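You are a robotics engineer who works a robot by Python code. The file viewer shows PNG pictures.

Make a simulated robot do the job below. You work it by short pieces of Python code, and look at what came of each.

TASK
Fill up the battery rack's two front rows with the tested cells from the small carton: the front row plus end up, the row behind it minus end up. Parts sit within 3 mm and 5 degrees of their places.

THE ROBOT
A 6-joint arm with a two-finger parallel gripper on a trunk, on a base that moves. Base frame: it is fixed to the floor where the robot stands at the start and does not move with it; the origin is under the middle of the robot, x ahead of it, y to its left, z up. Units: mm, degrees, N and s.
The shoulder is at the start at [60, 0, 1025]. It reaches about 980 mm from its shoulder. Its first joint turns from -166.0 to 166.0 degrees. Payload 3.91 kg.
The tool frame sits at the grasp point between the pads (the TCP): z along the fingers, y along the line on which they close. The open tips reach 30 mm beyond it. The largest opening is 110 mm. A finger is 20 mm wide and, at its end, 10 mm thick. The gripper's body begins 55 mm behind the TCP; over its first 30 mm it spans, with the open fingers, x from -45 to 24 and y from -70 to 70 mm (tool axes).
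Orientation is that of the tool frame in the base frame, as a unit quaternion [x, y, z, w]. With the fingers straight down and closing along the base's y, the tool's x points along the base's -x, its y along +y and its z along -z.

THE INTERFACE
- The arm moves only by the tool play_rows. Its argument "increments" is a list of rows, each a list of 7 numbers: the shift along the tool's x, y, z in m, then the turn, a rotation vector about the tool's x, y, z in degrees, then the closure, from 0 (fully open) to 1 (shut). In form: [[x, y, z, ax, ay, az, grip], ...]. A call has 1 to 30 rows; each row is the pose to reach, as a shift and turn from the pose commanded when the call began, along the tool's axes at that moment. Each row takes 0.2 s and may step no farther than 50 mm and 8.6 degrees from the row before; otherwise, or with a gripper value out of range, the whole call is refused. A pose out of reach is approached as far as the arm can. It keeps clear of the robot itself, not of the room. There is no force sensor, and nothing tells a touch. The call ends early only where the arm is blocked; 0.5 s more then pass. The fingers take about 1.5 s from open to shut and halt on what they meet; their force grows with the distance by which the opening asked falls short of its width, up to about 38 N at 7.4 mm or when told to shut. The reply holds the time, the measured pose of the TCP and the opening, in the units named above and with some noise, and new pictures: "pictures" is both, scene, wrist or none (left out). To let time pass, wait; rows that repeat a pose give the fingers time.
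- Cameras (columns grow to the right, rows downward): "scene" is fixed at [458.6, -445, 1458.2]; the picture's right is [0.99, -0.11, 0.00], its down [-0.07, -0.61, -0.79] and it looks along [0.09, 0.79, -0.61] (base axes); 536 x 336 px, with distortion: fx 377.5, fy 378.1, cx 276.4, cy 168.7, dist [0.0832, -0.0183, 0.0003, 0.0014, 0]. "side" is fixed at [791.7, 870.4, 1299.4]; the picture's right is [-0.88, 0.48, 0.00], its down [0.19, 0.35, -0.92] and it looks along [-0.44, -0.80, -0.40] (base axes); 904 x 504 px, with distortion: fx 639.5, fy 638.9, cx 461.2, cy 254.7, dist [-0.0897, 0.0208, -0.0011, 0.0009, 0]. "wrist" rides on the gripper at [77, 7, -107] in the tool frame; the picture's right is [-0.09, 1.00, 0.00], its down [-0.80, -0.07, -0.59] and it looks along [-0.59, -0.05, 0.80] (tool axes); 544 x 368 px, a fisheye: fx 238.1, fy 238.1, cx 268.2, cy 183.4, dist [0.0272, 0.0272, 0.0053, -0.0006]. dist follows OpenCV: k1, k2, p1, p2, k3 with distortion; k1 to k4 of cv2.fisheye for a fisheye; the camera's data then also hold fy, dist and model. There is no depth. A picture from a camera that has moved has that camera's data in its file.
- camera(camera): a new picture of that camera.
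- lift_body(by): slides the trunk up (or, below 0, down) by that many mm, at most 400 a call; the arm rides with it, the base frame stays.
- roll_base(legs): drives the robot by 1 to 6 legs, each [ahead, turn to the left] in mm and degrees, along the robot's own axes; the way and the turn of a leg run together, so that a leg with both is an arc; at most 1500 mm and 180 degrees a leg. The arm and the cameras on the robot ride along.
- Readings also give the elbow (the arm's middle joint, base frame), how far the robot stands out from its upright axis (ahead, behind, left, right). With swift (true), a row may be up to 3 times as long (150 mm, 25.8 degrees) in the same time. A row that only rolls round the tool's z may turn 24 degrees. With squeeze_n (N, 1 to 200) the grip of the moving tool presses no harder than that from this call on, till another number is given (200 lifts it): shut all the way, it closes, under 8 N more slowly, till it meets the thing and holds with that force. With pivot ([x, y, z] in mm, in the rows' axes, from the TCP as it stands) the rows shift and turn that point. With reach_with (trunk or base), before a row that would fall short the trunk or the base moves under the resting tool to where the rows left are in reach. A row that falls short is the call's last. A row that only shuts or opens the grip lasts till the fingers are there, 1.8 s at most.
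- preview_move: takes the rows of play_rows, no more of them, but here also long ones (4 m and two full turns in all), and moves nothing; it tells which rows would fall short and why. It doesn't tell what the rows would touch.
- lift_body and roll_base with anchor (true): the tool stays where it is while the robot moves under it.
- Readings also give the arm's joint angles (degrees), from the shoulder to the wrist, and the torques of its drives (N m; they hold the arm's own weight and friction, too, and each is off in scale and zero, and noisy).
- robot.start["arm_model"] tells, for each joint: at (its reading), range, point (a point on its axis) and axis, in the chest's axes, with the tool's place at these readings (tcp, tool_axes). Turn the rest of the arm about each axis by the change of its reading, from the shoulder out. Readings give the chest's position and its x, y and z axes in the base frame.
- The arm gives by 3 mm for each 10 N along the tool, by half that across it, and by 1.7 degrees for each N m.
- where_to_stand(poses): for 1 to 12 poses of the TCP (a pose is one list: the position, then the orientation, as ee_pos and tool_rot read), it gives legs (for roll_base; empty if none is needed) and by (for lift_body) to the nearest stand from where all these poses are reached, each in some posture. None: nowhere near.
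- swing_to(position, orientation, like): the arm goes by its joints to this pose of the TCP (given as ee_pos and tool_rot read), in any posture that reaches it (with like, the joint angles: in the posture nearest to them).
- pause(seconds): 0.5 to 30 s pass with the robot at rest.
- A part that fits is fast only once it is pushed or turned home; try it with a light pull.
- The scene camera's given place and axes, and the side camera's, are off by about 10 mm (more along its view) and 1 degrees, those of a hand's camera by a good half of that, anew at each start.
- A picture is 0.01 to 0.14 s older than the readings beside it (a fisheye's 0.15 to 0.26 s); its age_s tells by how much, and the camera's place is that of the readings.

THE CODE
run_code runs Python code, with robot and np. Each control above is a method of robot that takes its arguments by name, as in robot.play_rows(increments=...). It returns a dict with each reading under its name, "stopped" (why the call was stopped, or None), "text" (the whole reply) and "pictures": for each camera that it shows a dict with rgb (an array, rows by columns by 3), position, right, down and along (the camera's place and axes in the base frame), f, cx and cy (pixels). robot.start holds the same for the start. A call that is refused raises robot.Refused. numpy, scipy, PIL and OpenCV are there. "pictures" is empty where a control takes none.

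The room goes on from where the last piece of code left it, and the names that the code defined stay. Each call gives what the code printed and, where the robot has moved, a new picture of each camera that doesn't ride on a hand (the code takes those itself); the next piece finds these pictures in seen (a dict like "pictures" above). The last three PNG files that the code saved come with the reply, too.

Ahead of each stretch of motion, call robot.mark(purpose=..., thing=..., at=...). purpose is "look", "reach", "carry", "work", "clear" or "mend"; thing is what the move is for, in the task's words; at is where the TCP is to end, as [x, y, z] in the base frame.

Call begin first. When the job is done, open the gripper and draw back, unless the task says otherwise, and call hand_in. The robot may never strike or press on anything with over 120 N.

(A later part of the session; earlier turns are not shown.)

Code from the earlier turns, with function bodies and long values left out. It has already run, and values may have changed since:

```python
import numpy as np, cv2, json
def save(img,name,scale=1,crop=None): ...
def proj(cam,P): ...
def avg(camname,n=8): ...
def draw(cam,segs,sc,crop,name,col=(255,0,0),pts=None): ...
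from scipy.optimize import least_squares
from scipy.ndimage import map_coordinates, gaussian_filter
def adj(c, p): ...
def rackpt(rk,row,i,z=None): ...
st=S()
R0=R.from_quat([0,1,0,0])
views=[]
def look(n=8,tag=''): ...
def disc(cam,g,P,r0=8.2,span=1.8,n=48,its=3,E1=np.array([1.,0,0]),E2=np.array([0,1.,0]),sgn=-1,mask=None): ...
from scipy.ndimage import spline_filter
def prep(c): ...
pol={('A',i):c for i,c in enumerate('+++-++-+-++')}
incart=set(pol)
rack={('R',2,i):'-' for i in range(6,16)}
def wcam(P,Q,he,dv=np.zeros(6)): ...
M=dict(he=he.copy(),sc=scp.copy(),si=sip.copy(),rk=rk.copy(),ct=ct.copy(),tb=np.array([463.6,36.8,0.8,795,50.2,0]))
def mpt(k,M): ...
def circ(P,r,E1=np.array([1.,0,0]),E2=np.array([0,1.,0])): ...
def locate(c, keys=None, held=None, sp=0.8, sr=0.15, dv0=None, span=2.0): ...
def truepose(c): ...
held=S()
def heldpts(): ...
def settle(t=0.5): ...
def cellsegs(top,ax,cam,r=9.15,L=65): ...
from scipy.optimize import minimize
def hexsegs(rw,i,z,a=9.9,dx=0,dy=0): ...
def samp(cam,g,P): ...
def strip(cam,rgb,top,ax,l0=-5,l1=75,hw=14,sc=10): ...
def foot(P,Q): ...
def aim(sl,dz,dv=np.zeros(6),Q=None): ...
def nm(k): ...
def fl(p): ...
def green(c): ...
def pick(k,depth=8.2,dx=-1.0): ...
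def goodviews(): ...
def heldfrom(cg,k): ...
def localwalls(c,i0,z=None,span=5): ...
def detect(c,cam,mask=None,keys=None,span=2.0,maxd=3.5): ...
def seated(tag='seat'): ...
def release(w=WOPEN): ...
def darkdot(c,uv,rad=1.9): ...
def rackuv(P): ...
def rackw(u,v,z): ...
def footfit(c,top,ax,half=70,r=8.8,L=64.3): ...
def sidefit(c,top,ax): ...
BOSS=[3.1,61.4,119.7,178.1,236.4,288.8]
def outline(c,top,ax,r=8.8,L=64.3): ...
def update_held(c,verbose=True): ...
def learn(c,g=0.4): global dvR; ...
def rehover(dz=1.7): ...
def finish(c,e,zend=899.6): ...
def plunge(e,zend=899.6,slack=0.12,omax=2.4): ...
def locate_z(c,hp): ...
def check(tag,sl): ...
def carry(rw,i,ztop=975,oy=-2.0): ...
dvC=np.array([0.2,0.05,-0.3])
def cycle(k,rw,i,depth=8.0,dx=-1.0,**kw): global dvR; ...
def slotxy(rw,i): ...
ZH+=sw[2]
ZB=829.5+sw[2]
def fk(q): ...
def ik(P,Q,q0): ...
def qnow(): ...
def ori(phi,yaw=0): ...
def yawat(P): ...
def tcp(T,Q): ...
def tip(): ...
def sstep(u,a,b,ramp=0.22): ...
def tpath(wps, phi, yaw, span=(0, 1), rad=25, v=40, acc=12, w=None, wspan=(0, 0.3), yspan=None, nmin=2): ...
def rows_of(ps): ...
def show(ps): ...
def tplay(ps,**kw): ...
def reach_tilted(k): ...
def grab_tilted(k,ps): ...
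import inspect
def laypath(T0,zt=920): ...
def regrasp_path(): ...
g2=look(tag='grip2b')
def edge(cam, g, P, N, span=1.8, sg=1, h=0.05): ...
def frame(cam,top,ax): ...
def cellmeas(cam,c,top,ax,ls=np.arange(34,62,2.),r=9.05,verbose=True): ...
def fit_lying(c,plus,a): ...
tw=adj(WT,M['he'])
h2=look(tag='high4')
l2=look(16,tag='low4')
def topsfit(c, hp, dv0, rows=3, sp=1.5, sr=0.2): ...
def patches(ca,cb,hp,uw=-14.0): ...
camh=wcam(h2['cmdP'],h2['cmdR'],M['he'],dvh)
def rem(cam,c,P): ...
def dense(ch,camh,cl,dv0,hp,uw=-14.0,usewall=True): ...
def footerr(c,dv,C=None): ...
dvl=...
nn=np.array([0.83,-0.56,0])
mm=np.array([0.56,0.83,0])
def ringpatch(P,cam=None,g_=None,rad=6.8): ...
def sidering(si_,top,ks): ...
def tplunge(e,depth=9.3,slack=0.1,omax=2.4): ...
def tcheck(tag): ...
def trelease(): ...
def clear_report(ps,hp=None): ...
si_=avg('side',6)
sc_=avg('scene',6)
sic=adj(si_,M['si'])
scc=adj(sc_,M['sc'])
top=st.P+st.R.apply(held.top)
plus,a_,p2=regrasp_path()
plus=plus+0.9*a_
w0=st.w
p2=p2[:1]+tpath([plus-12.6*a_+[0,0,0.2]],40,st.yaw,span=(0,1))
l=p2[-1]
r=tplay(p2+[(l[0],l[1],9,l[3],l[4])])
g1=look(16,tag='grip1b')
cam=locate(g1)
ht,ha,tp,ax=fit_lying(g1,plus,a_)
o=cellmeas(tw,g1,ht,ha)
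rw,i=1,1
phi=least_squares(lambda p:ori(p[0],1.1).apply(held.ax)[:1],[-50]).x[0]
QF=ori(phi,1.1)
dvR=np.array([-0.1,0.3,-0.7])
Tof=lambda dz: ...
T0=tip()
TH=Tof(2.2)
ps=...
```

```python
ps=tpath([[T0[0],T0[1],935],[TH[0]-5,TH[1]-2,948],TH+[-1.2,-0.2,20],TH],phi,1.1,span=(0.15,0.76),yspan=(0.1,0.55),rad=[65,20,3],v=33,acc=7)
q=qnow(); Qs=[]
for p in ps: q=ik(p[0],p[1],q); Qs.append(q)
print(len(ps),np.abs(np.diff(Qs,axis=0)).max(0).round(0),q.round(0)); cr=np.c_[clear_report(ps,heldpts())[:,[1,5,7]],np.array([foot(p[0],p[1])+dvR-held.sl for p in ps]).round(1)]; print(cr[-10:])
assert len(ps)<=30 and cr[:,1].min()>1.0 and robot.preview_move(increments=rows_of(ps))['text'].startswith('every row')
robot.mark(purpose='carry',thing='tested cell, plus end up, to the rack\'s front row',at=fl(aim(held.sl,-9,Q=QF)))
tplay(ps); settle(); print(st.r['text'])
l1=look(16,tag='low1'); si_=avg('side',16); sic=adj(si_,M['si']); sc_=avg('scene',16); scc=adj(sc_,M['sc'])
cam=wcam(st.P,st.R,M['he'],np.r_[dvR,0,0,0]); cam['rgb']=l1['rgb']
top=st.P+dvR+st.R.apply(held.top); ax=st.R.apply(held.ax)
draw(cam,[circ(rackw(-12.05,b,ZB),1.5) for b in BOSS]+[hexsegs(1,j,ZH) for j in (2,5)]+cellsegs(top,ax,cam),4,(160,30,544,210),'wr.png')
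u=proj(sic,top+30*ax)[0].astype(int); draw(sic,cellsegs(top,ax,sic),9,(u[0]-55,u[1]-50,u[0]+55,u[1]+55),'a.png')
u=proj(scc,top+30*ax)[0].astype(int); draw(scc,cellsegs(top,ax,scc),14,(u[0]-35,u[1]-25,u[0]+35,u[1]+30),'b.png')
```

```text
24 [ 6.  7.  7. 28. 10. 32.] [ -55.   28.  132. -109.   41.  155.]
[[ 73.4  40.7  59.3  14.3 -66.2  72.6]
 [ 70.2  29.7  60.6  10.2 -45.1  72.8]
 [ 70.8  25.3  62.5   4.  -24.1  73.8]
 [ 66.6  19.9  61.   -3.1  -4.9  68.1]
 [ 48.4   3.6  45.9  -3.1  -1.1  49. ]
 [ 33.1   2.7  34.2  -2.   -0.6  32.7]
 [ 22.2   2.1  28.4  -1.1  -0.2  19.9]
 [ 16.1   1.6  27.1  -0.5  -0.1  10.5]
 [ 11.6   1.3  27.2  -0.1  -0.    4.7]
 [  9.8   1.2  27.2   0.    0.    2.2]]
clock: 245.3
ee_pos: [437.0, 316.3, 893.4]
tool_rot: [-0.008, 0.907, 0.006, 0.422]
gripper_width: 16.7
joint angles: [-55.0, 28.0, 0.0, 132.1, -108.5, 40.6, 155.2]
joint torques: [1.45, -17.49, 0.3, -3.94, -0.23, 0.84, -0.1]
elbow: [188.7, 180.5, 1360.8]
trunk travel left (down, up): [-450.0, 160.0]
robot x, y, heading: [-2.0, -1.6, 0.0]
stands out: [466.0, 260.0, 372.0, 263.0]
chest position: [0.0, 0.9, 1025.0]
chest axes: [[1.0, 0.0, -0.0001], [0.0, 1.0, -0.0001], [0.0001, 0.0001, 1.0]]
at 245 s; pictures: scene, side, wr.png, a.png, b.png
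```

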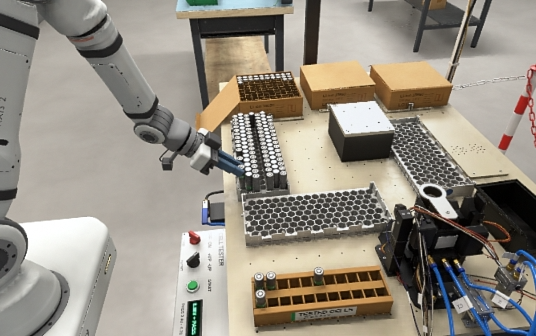

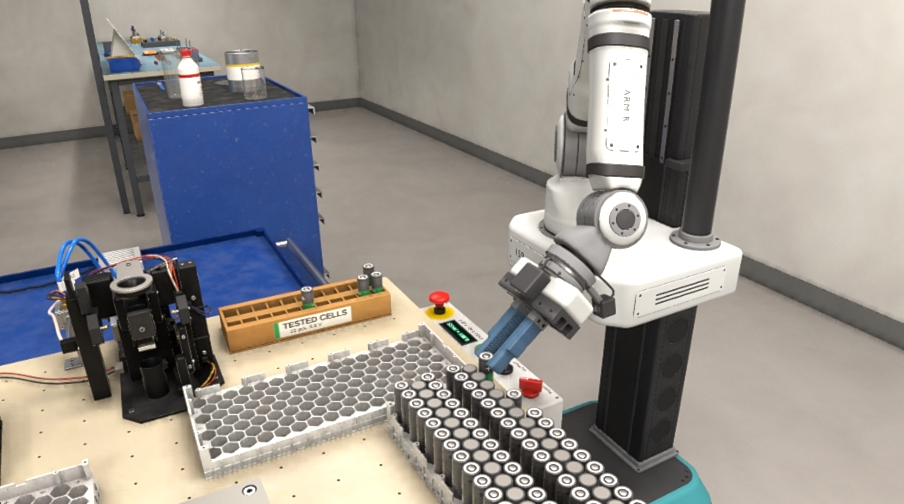

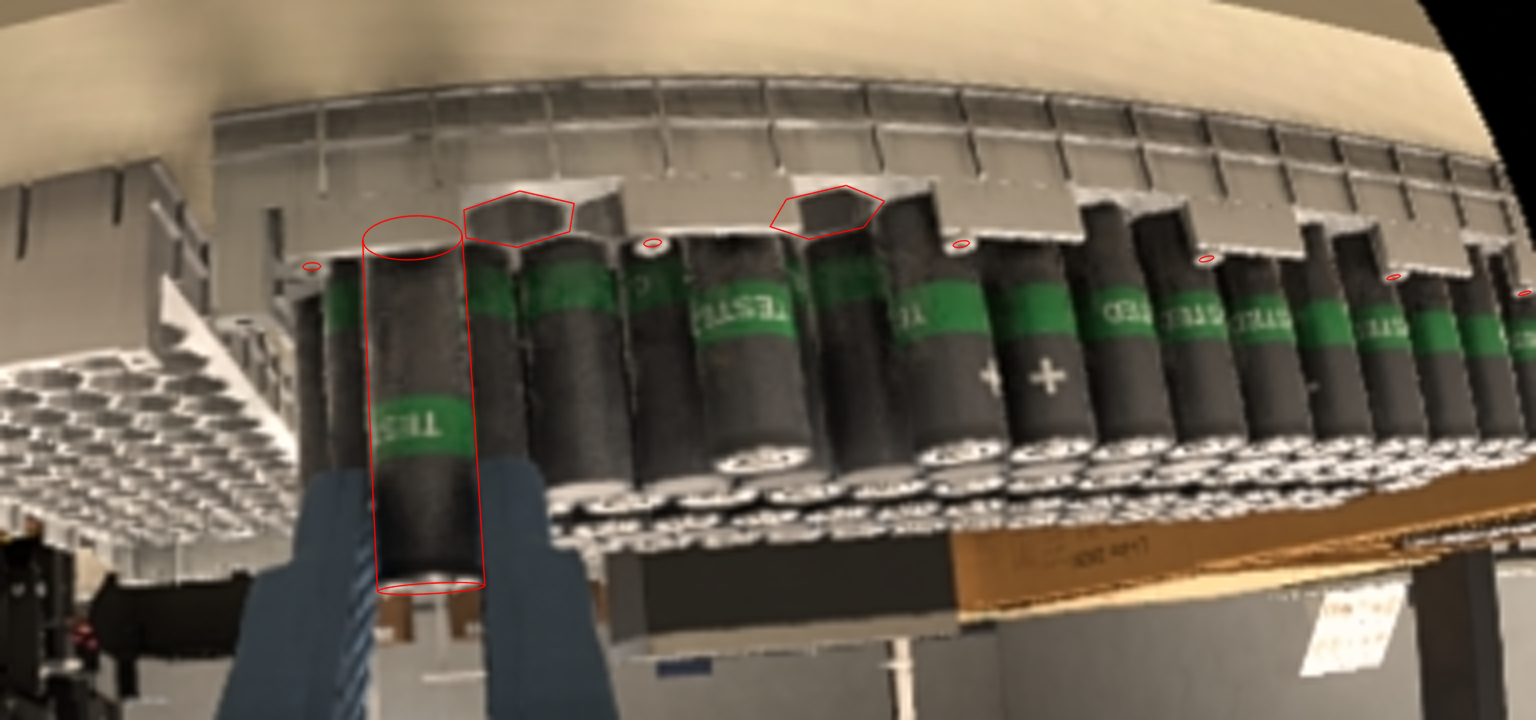

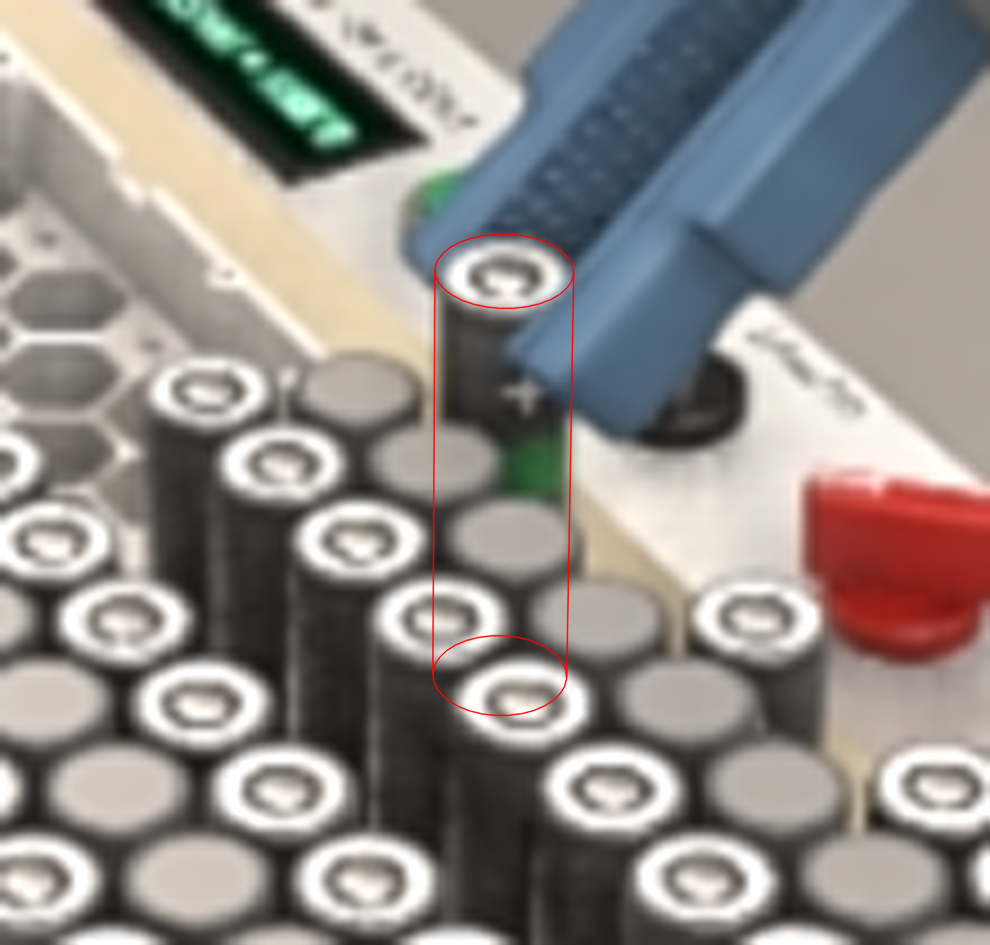

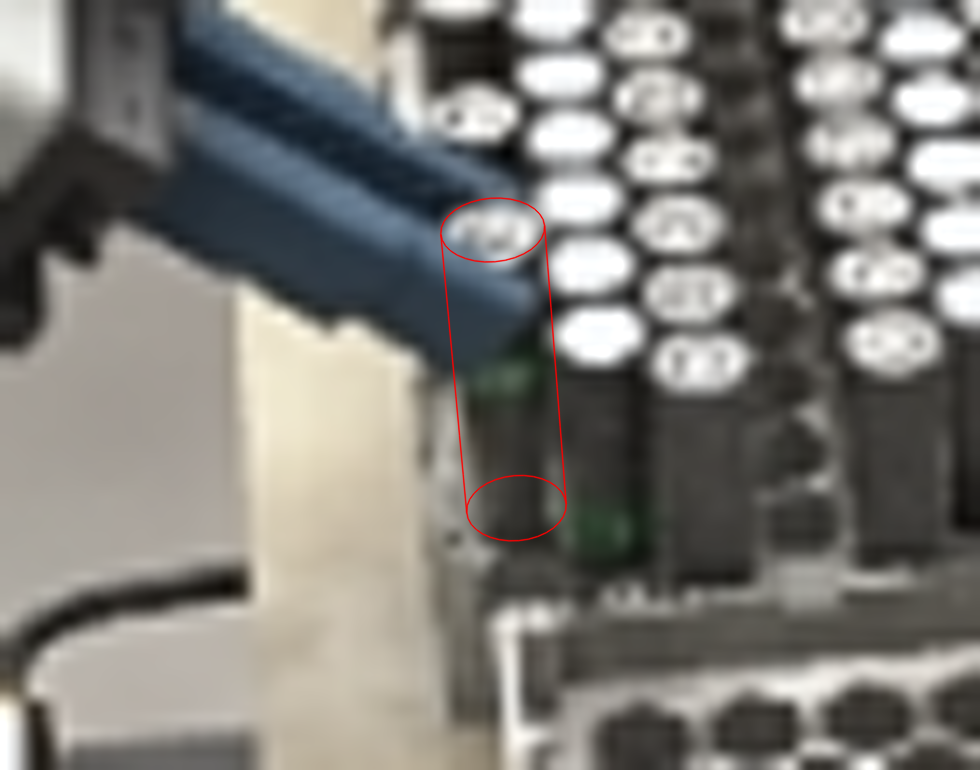

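```python
_patches=patches
def patches(ca,cb,hp,uw=-14.0): return [p for p in _patches(ca,cb,hp,uw) if p[0]!=('R',1,4)]
caml2=wcam(l2['cmdP'],l2['cmdR'],M['he'],dvl)
for ref,cm in ((h2,camh),(l2,caml2)):
  for uw_ in (True,False):
    dv1,C1,ob,F=dense(ref,cm,l1,np.r_[dvR,0,0,0],heldpts(),usewall=uw_); print(ref['tag'],uw_,dv1.round(2),'foot',np.round(footerr(l1,dv1,C1),2).tolist(),'chi',F(dv1)[:-6].std().round(2))
l1['dv']=dv1; TP,TQ=truepose(l1); top=TP+TQ.apply(held.top); print('top',top-held.sl,TQ.apply(held.ax))
ks=[('R',1,4),('R',1,6),('R',1,7),('R',1,8),('R',3,0),('R',3,1),('R',3,2),('R',3,3),('R',3,4),('R',3,5)]
s,E,UV=sidering(si_,top+[0,0,-0.6],ks); print('held',s.round(2),'n',(s@nn[:2]).round(2),'m',(s@mm[:2]).round(2)); print(np.c_[UV,E@nn[:2],E@mm[:2]].round(2))
def bandsides(c,top,ax):
    G=spline_filter(gaussian_filter(green(c),0.5),order=3); v,n,d=frame(tw,top,ax); ls=np.arange(23,30,1.); s_=9.05/d; res=[]
    for sg in(-1,1):
        N=np.tile(sg*n*np.sqrt(1-s_*s_)+v*s_,(len(ls),1)); res.append(np.median(edge(tw,G,top+np.outer(ls,ax)+9.05*N,N,sg=-1)[0]))
    return np.round(res,2)
print('band sides',bandsides(g1,held.top,held.ax),bandsides(l1,held.top,held.ax),'| B2:',[bandsides(c,np.array([-10.16,0.01,21.03]),np.array([0.767,0.002,0.642])) for c in (g2,h2,l2)])
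o=cellmeas(tw,l1,held.top,held.ax,ls=np.arange(4,56,3.))
ims=[]
for c,tp_,ax_ in ((g1,held.top,held.ax),(l1,held.top,held.ax),(l2,np.array([-10.16,0.01,21.03]),np.array([0.767,0.002,0.642]))):
    im,n=strip(tw,np.clip(c['rgb']*(1 if c is g1 else 2.0),0,255).astype(np.uint8),tp_,ax_,l0=-6,l1=72,hw=16,sc=12); im=im.copy(); im[::3,[83,301]]=(255,0,0); ims.append(im)
save(np.hstack(ims),'a.png')
```

```text
high4 True [-2.43 -0.12 -1.08  0.3  -1.76 -0.12] foot [[-0.14, -0.1, 2.56], [0.43, 0.21, 0.2]] chi 4.16
high4 False [ 1.05  1.56 -1.15  0.31 -0.01  0.11] foot [[1.16, 1.69, 1.76], [0.42, 0.21, 0.19]] chi 1.57
low4 True [-1.    0.67 -1.19  0.3  -1.37  0.06] foot [[0.8, 0.77, 2.28], [0.49, 0.27, 0.2]] chi 2.43
low4 False [ 0.87  1.25 -0.92  0.27  0.03  0.16] foot [[0.93, 1.36, 1.97], [0.4, 0.2, 0.17]] chi 1.59
top [ 0.968  0.647 66.965] [-0.001  0.011 -1.   ]
held [-0.83 -0.97] n -0.15 m -1.28
[[ -0.    79.29  -0.05  -0.37]
 [  0.   118.93  -0.12  -0.19]
 [  0.   138.76  -0.13  -0.04]
 [  0.   158.58  -0.05  -0.12]
 [ 34.14  -0.     0.12   0.16]
 [ 34.14  19.82  -0.    -0.02]
 [ 34.14  39.64   0.05   0.14]
 [ 34.14  59.47   0.1   -0.01]
 [ 34.14  79.29  -0.02   0.29]
 [ 34.14  99.11   0.08   0.02]]
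band sides [-1.05 -0.59] [-1.01  0.79] | B2: [array([-1.41, -0.65]), array([-1.45, -0.42]), array([-0.63,  0.72])]
n [-0.04  1.    0.04]
s-1 med -0.85 str 28.3 [-0.3  0.2 -0.3 -0.1 -0.4 -0.5 -0.8 -0.9 -1.  -1.  -1.  -1.2 -0.8 -1.  -1.  -0.9 -0.7 -0.7]
s+1 med -0.95 str 8.8 [-1.  -0.6 -0.2 -0.1  0.1 -0.9 -1.3  1.5  1.8  1.3 -1.5  1.2 -1.4 -1.  -1.5 -1.4 -1.8 -1.2]
b0 med 1.04 str 0.3 [1.  0.9 1.1 1.1 0.8 0.8 1.2 0.8 1.1 1.1 1.  1.  1.1]
b1 med 0.06 str 0.3 [-0.   0.1 -0.  -0.1  0.2  0.2 -0.   0.2  0.1  0.   0.1 -0.2  0.3]
foot med 0.36 str 0.7 [ 1.   0.8  0.4  0.1  0.   2.8  2.4 -0.6 -0.4 -0.1 -0.   3.   0.4]
plus med -0.70 str 105.3 [-0.7 -0.6 -0.5 -0.4 -0.2 -1.5 -1.5 -1.5 -1.4  0.1 -0.6 -0.7 -0.7]
at 245 s; pictures: a.png
```

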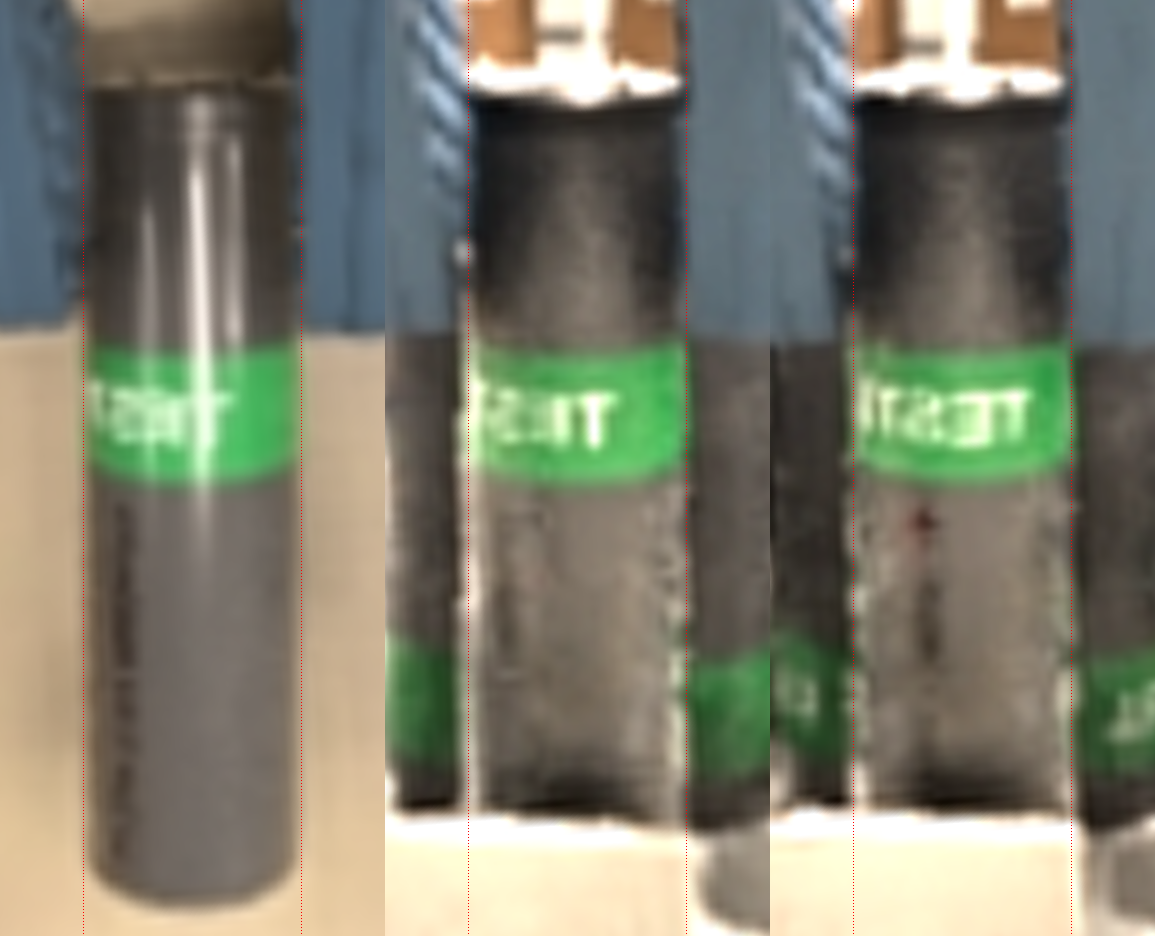

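```python
def bossfit(c,cam,j):
    # centre of a boss's bright top ring, fitted in its own plane
    P=rackw(-12.05,BOSS[j],ZB); g=prep(c); th=np.radians(np.arange(-110,111,10.))+np.radians(M['rk'][2]); D=np.c_[np.cos(th),np.sin(th),0*th]
    def sc(s):
        Q=P+[s[0],s[1],0]; return np.mean(samp(cam,g,Q+2.0*D)-samp(cam,g,Q+3.6*D))
    best=max(((sc([a,b]),a,b) for a in np.arange(-3,3.1,.5) for b in np.arange(-2,2.1,.25)))
    o=minimize(lambda s:-sc(s),best[1:],method='Nelder-Mead'); return o.x.round(2),round(-o.fun)
dvh1=np.array([0.1,0.3,-0.85,0,0,0]); cam1=wcam(l1['cmdP'],l1['cmdR'],M['he'],dvh1); cam1['rgb']=l1['rgb']; print(footerr(l1,dvh1))
for nm_,c,cm in (('h2',h2,camh),('l2',l2,caml2),('l1',l1,cam1)): print(nm_,[bossfit(c,cm,j) for j in range(5)])
ims=[]
for c,cm,v0 in ((l1,cam1,0),(l2,caml2,0),(h2,camh,0)):
    v=np.arange(-15,135,0.1); z=np.arange(845,812,-0.1); P=np.array([rackw(-14.3,b,0) for b in v])[None]+np.c_[0*z,0*z,z][:,None]
    im=np.clip(rem(cm,c,P)*1.4,0,255).astype(np.uint8); im[::4,150::100]=(255,0,0); ims.append(im)
save(np.vstack(ims),'a.png')
cam1['rgb']=np.clip(l1['rgb']*1.5,0,255).astype(np.uint8); top=l1['cmdP']+dvh1[:3]+st.R.apply(held.top)
draw(cam1,[circ(rackw(-12.05,b,ZB),3) for b in BOSS]+[hexsegs(1,j,ZH) for j in (2,3,5)]+cellsegs(top,st.R.apply(held.ax),cam1),12,(215,65,345,125),'wr.png')
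```

```text
[0.2  0.   2.05]
h2 [(array([1.25, 0.11]), 58), (array([1.38, 0.1 ]), 63), (array([1.3 , 0.19]), 95), (array([1.32, 1.53]), 85), (array([1.21, 1.6 ]), 72)]
l2 [(array([ 2.21, -0.49]), 54), (array([ 2.34, -0.05]), 31), (array([2.32, 0.55]), 99), (array([2.35, 2.1 ]), 80), (array([2.23, 2.57]), 62)]
l1 [(array([2.86, 0.03]), 38), (array([1.9 , 0.22]), 104), (array([1.27, 0.2 ]), 87), (array([0.28, 0.54]), 77), (array([-0.48, -0.51]), 50)]
at 245 s; pictures: a.png, wr.png
```

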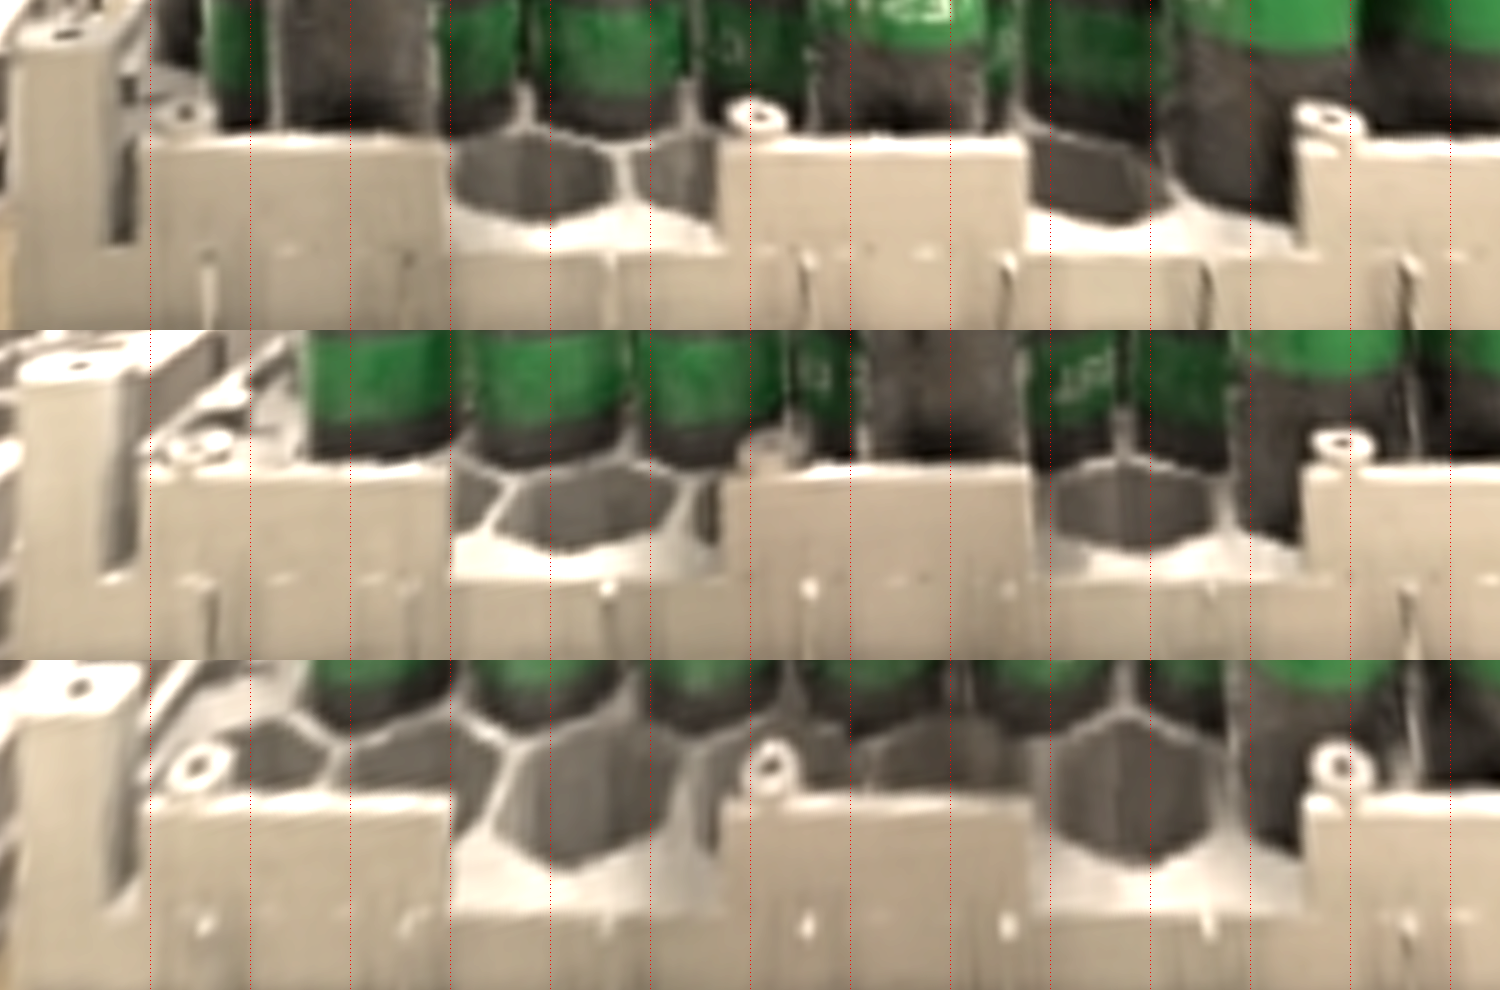

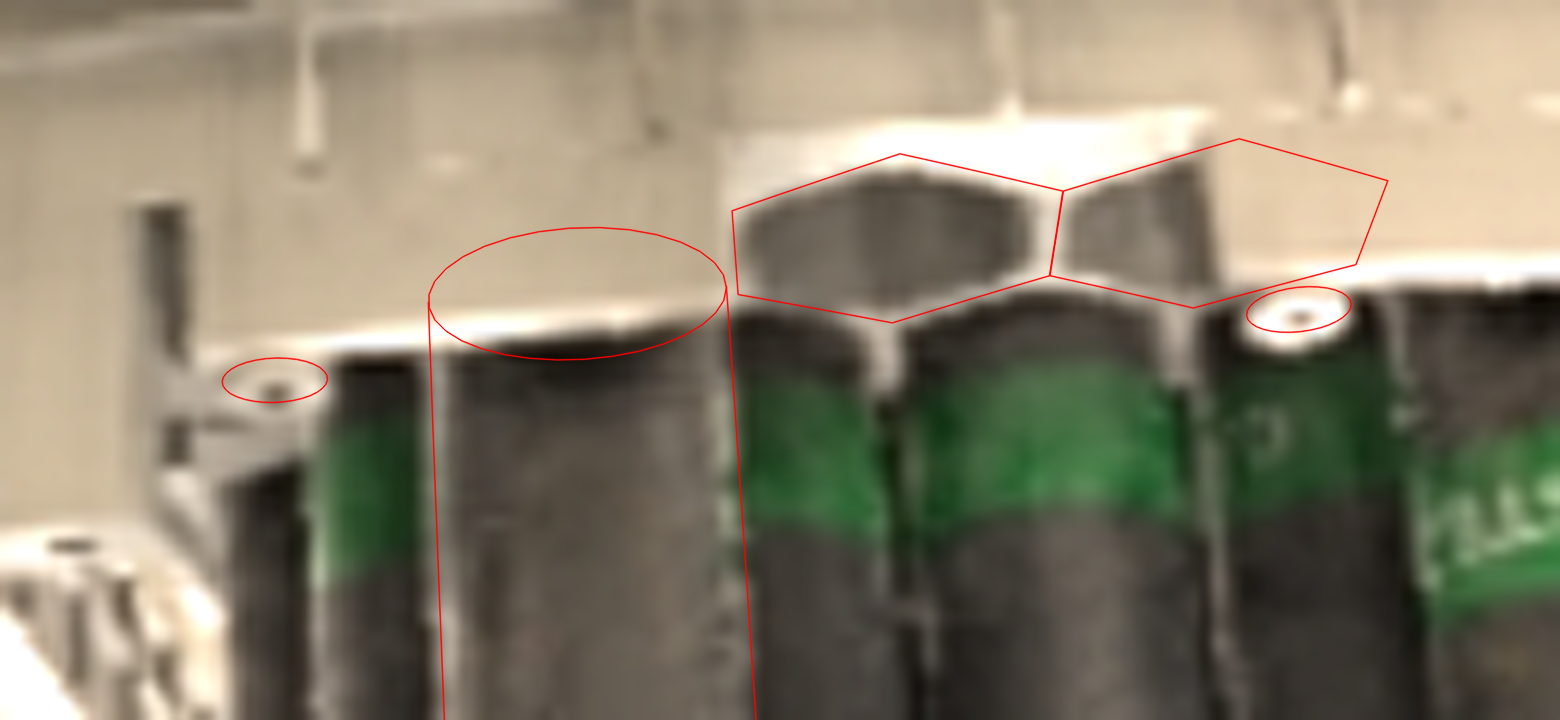

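```python
def ridge(c,cam,A,B,ts=(0.25,0.4,0.5,0.6,0.75),w=1.5):
    d=(B-A)/np.linalg.norm(B-A); n=np.array([-d[1],d[0],0]); n*=np.sign(n[1]); P=np.array([A*(1-t)+B*t for t in ts]); g=prep(c); ds=np.arange(-1.6,1.61,0.04)
    L=lambda X:np.log(np.maximum(samp(cam,g,X),5)); sc=[np.mean(L(P+n*s)-0.5*(L(P+n*(s+w))+L(P+n*(s-w)))) for s in ds]; k=int(np.argmax(sc)); return round(ds[k],2),round(sc[k],2)
def rearwall(j): 
    C=rackpt(M['rk'],1,j,ZH); a=np.radians(M['rk'][2]); u=np.array([np.cos(a),np.sin(a),0]); return C+u*12.5,C+u*18.5
for nm_,c,cm in (('h2',h2,camh),('l2',l2,caml2),('l1',l1,cam1)):
    print(nm_,'side walls',{j:ridge(c,cm,*hexsegs(1,j,ZH)[1:3]) for j in (1,2,5)},'between row 2',{j:ridge(c,cm,*rearwall(j)) for j in (2,3,5)})
# tab edges, as v on the wall's face
def tabedge(c,cam,v0,uw=-14.6,sg=-1):
    P=np.array([rackw(uw,v0,z) for z in np.arange(824,830,1.)]); a=np.radians(M['rk'][2]); N=np.tile([-np.sin(a),np.cos(a),0],(len(P),1)); return round(v0+np.median(edge(cam,prep(c),P,N,sg=sg)[0]),2)
for nm_,c,cm in (('h2',h2,camh),('l2',l2,caml2),('l1',l1,cam1)): print(nm_,[tabedge(c,cm,v,sg=s) for v,s in ((-4,-1),(30,-1),(57,1),(88,-1),(115,1),(146.5,-1))])
# depth of the wall's face, from an earlier view looking down on it
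for c in [v for v in views if v['tag'].startswith('hover1_')][-3:]:
    if 'cam' not in c: continue
    print(c['tag'],c['cam']['position'].round(1))
```

```text
h2 side walls {1: (np.float64(0.12), np.float64(0.37)), 2: (np.float64(0.32), np.float64(0.24)), 5: (np.float64(1.36), np.float64(0.23))} between row 2 {2: (np.float64(0.08), np.float64(0.36)), 3: (np.float64(-0.52), np.float64(0.44)), 5: (np.float64(0.16), np.float64(0.47))}
l2 side walls {1: (np.float64(-0.08), np.float64(0.42)), 2: (np.float64(0.2), np.float64(0.44)), 5: (np.float64(0.36), np.float64(0.44))} between row 2 {2: (np.float64(-0.28), np.float64(0.49)), 3: (np.float64(1.44), np.float64(0.26)), 5: (np.float64(-0.36), np.float64(0.56))}
l1 side walls {1: (np.float64(-0.44), np.float64(0.23)), 2: (np.float64(-0.44), np.float64(0.49)), 5: (np.float64(0.2), np.float64(0.27))} between row 2 {2: (np.float64(-0.2), np.float64(0.69)), 3: (np.float64(-0.2), np.float64(0.58)), 5: (np.float64(-0.48), np.float64(0.52))}
h2 [np.float64(-3.98), np.float64(29.4), np.float64(56.96), np.float64(87.26), np.float64(115.18), np.float64(148.26)]
l2 [np.float64(-3.58), np.float64(30.19), np.float64(56.93), np.float64(88.26), np.float64(115.16), np.float64(146.48)]
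l1 [np.float64(-3.7), np.float64(30.38), np.float64(56.62), np.float64(87.83), np.float64(114.53), np.float64(146.04)]
hover1_7 [ 375.4  443.8 1019.7]
hover1_6 [ 375.5  424.5 1019.3]
hover1_6 [ 375.   424.1 1018.3]
at 245 s; pictures: none, as the robot has not moved
```

```python
dvR=dvR+0.4*(np.array([0.25,0.6,-0.8])-dvR); j2=st.r['joint torques']
r=tplunge(np.array([0.35,0.32,2.1]),depth=9.6,slack=0.08,omax=1.4); print(j2); c,s=tcheck('in1')
```

```text
stroke h 2.10 D 7.88 [-1.38 -1.26 -9.98] [ -0.14  -0.12 -11.76]
[1.45, -17.49, 0.3, -3.94, -0.23, 0.84, -0.1]
  ring (dz, offset from slot, z) [(np.float64(0.0), array([-0.54, -0.36]), np.float64(874.9))] torq [1.43, -17.65, 0.31, -4.02, -0.15, 0.78, -0.14]
at 246 s; pictures: scene, side, a.png, wr.png
```

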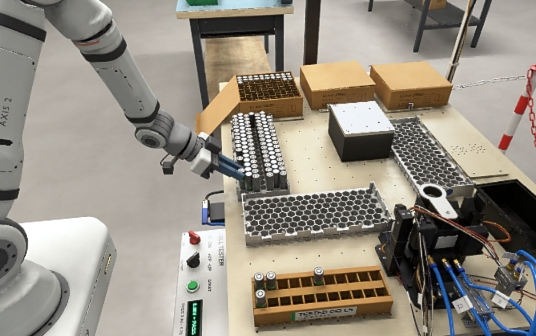

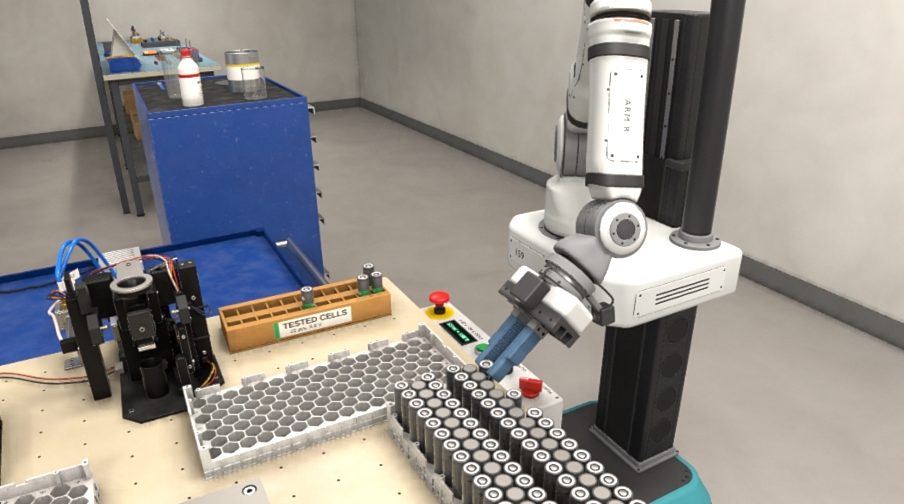

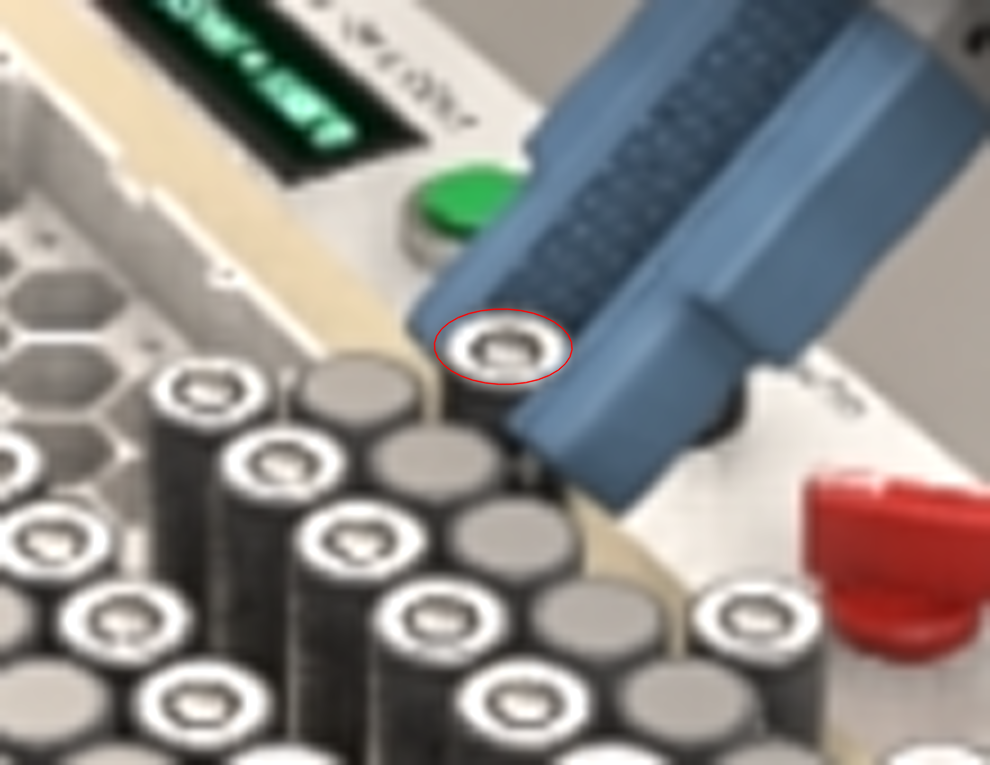

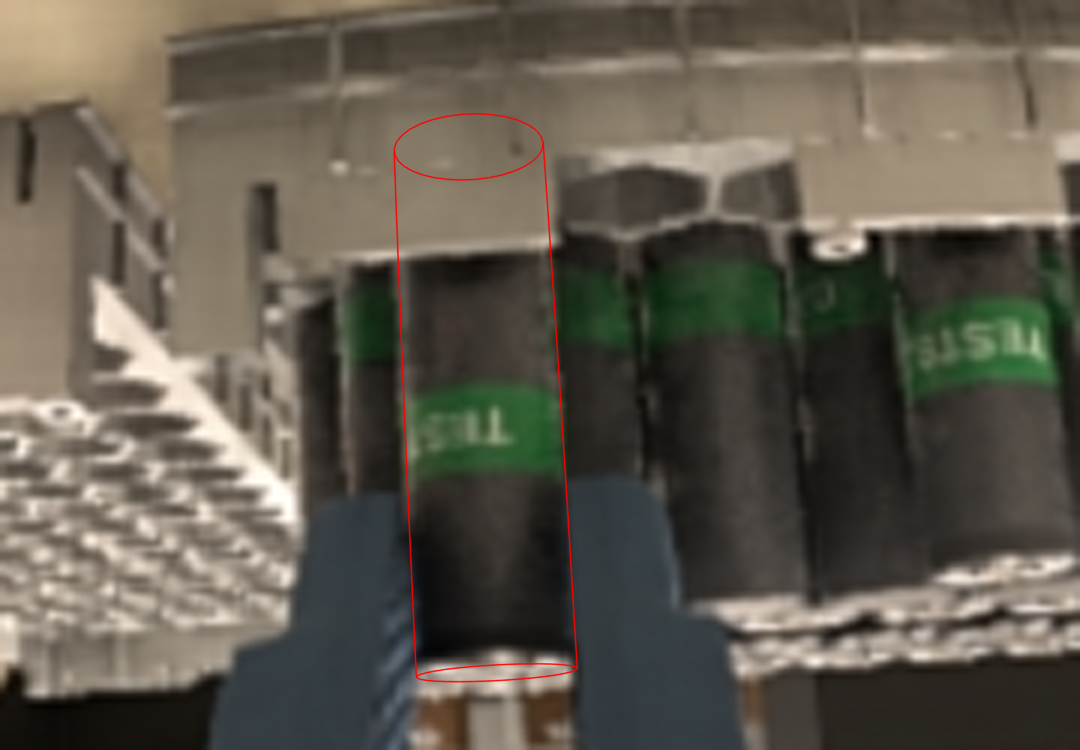

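```python
trelease()
```

```text
(array([-0.47, -0.02,  0.  ]), array([7.89, 0.56, 1.  ]))
at 247 s; pictures: scene, side, a.png, wr.png
```

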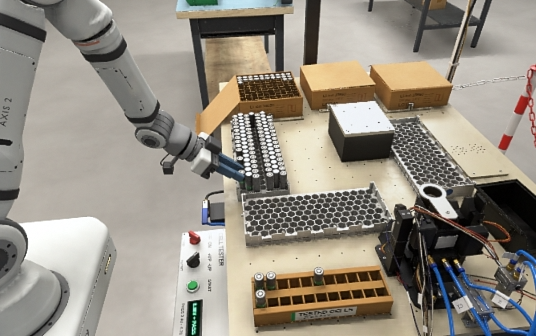

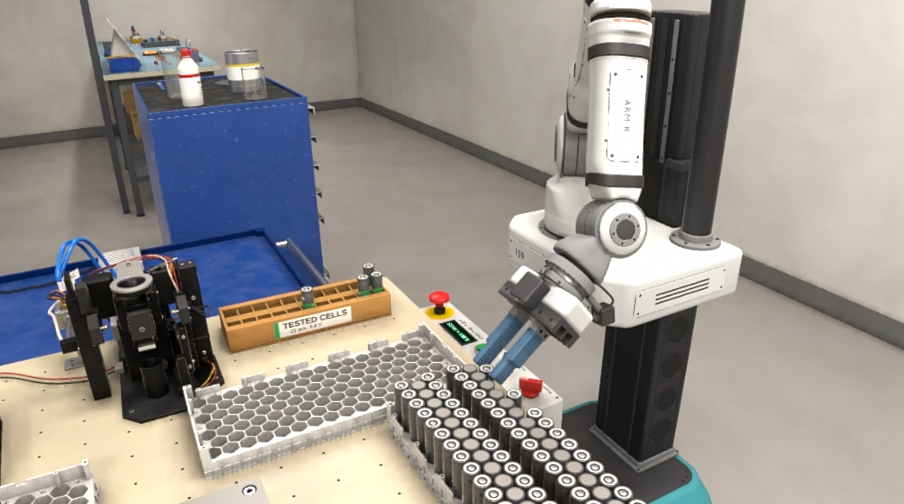

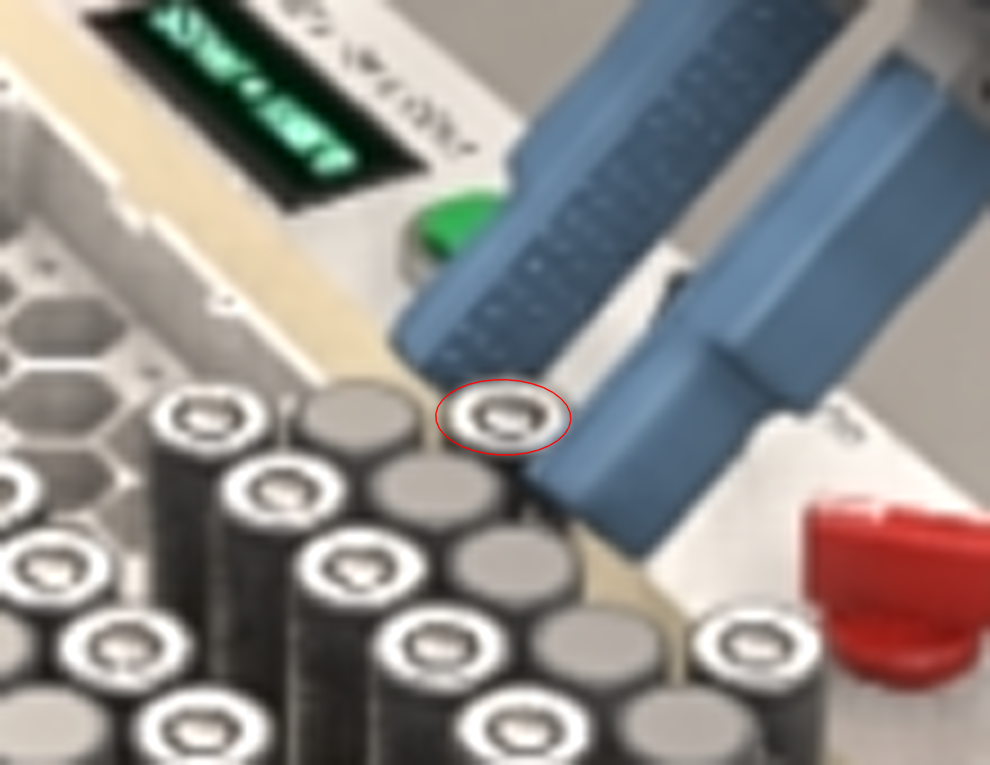

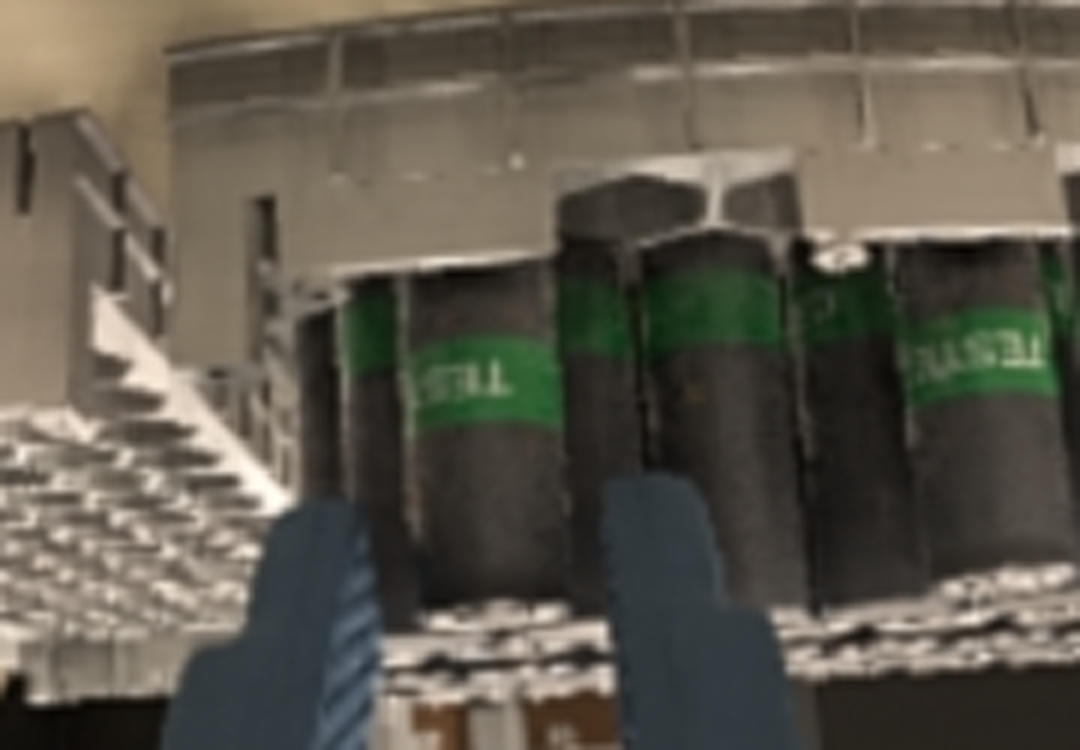

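```python
rack[held.k]='+'
k=('A',5); Pc=mpt(k,M); t=Pc+[0.1,0,30-10.2]-dvC; Tt=t-[0,0,30]; T0=tip()
pa=tpath([[T0[0]-3,T0[1],905],[Tt[0],Tt[1],912],Tt],0,0,span=(0.1,0.65),rad=[22,30],v=42,acc=11)
show(pa); incart.discard(k); print(clear_report(pa)); incart.add(k); print((pa[-1][1]*R0.inv()).magnitude(),pa[-1][0]-t)
```

```text
[459. 316. 869.] -50 1.1 q [ -55.   29.  132. -110.   41.  157.]
[458. 316. 883.] -50 1.1 q [ -55.   26.  132. -106.   40.  153.]
[460. 307. 903.] -45 1.0 q [-52.  22. 132. -98.  34. 141.]
[472. 277. 906.] -38 0.8 q [-46.  19. 131. -87.  26. 124.]
[487. 242. 907.] -30 0.7 q [-38.  17. 129. -63.  20.  95.]
[501. 207. 907.] -22 0.5 q [-30.  17. 125. -32.  21.  58.]
[516. 172. 908.] -14 0.3 q [-23.  19. 121. -12.  28.  33.]
[530. 137. 909.] -7 0.1 q [-17.  21. 115.  -3.  38.  19.]
[545. 102. 910.] -1 0.0 q [-12.  24. 110.  -0.  45.  12.]
[559.  67. 911.] 0 0.0 q [ -8.  26. 107.  -0.  47.   8.]
[574.  32. 911.] 0 0.0 q [ -4.  27. 105.  -0.  48.   4.]
[585.   6. 901.] 0 0.0 q [ -1.  29. 103.  -0.  48.   1.]
[587.   1. 878.] 0 0.0 q [ -0.  31. 104.  -0.  45.   0.]
[587.   1. 864.] 0 0.0 q [ -0.  32. 104.   0.  43.   0.]
[587.   1. 858.] 0 0.0 q [ -0.  33. 105.   0.  43.   0.]
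every row is in reach
[[262.5   3.3 253.   32.1]
 [266.2   9.  257.8  45.7]
 [262.7  27.2 257.5  64.1]
 [235.3  31.1 233.9  67.8]
 [204.1  42.6 203.3  69.7]
 [173.8  68.1 171.3  71.7]
 [142.2 101.2 140.7  73.7]
 [111.7 136.7 112.7  75.8]
 [ 86.6 173.1  89.5  78.4]
 [ 71.6 208.9  75.3  91.4]
 [ 72.5 242.6  73.8 113.8]
 [ 77.  262.6  63.2 128.3]
 [ 72.2 257.6  40.6 121.7]
 [ 71.5 252.6  26.1 116.9]
 [ 71.5 250.9  20.5 115.5]]
0.0 [0. 0. 0.]
at 247 s; pictures: scene, side
```

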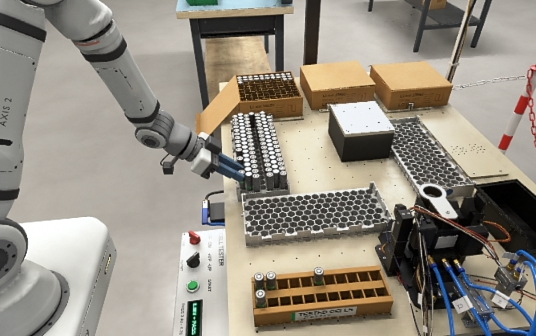

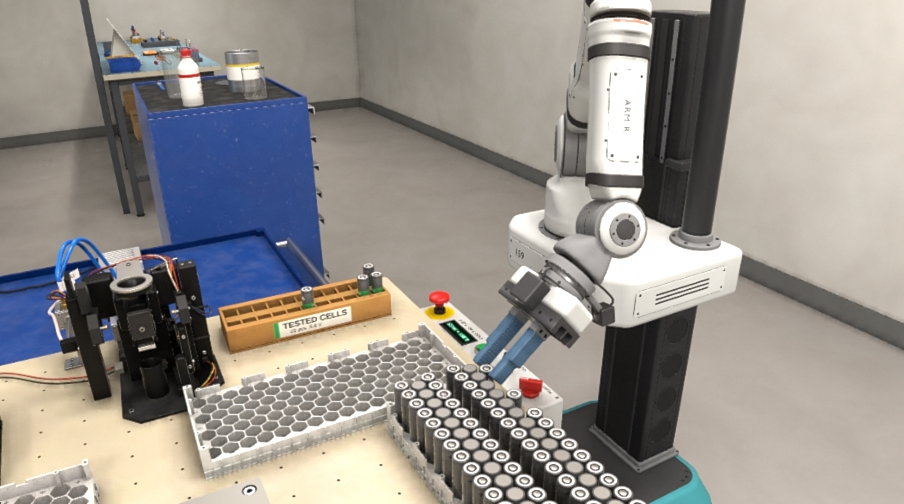

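```python
def held_from_pick(k):
    Pc=mpt(k,M); incart.discard(k); c=look(tag='grip%s%d'%k); cam=locate(c,dv0=np.r_[dvC,0,0,0]); d=disc(cam,prep(c),Pc,r0=7.8)
    TP,TQ=truepose(c); sh=d[0]-Pc
    held.top=TQ.inv().apply(d[0]-TP); ax=np.array([0,-0.7*sh[1]/65,-1.]); held.ax=TQ.inv().apply(ax/np.linalg.norm(ax)); held.pol=pol[k]
    print('  top moved',sh[:2].round(2),'r',round(d[1],2),'held',held.top.round(2),held.ax.round(4)); assert 15.5<c['w']<18.5; return c
pa=tpath([[T0[0]-3,T0[1],905],[Tt[0],Tt[1],912],Tt],0,0,span=(0.1,0.72),rad=[22,30],v=36,acc=10)
robot.mark(purpose='reach',thing=nm(k)+' in the small carton',at=fl(t))
l=pa[-1]; tplay(pa+[(l[0],l[1],11,0,0)]); c=held_from_pick(k); print(st.r['text']); save(c['rgb'],'wr.png',2)
src=inspect.getsource(outline).replace('829.5','ZB'); exec(src)
```

```text
gripA5 dv [ 0.05  0.69  0.52 -0.05 -0.17  0.1 ] n 12 rms 0.11 ee-cmd [ 0.7  1.  -0.1] w 16.7
  top moved [0.16 0.43] r 7.51 held [-0.15 -0.2  20.62] [ 0.003 -0.004  1.   ]
clock: 251.0
ee_pos: [587.5, 2.4, 887.9]
tool_rot: [-0.002, 1.0, -0.001, 0.002]
gripper_width: 16.7
joint angles: [-0.3, 32.8, 0.0, 104.7, -0.1, 42.3, 0.2]
joint torques: [1.21, -20.12, 0.33, -6.17, 0.05, 0.04, -0.09]
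elbow: [306.7, 4.1, 1340.4]
joints allow a turn about the tool's z of: [170.0, -170.0]
trunk travel left (down, up): [-450.0, 160.0]
robot x, y, heading: [-2.0, -1.6, 0.0]
stands out: [633.0, 260.0, 263.0, 263.0]
chest position: [0.1, 0.9, 1025.1]
chest axes: [[1.0, 0.0, -0.0001], [0.0, 1.0, 0.0], [0.0001, 0.0, 1.0]]
at 251 s; pictures: scene, side, wr.png
```

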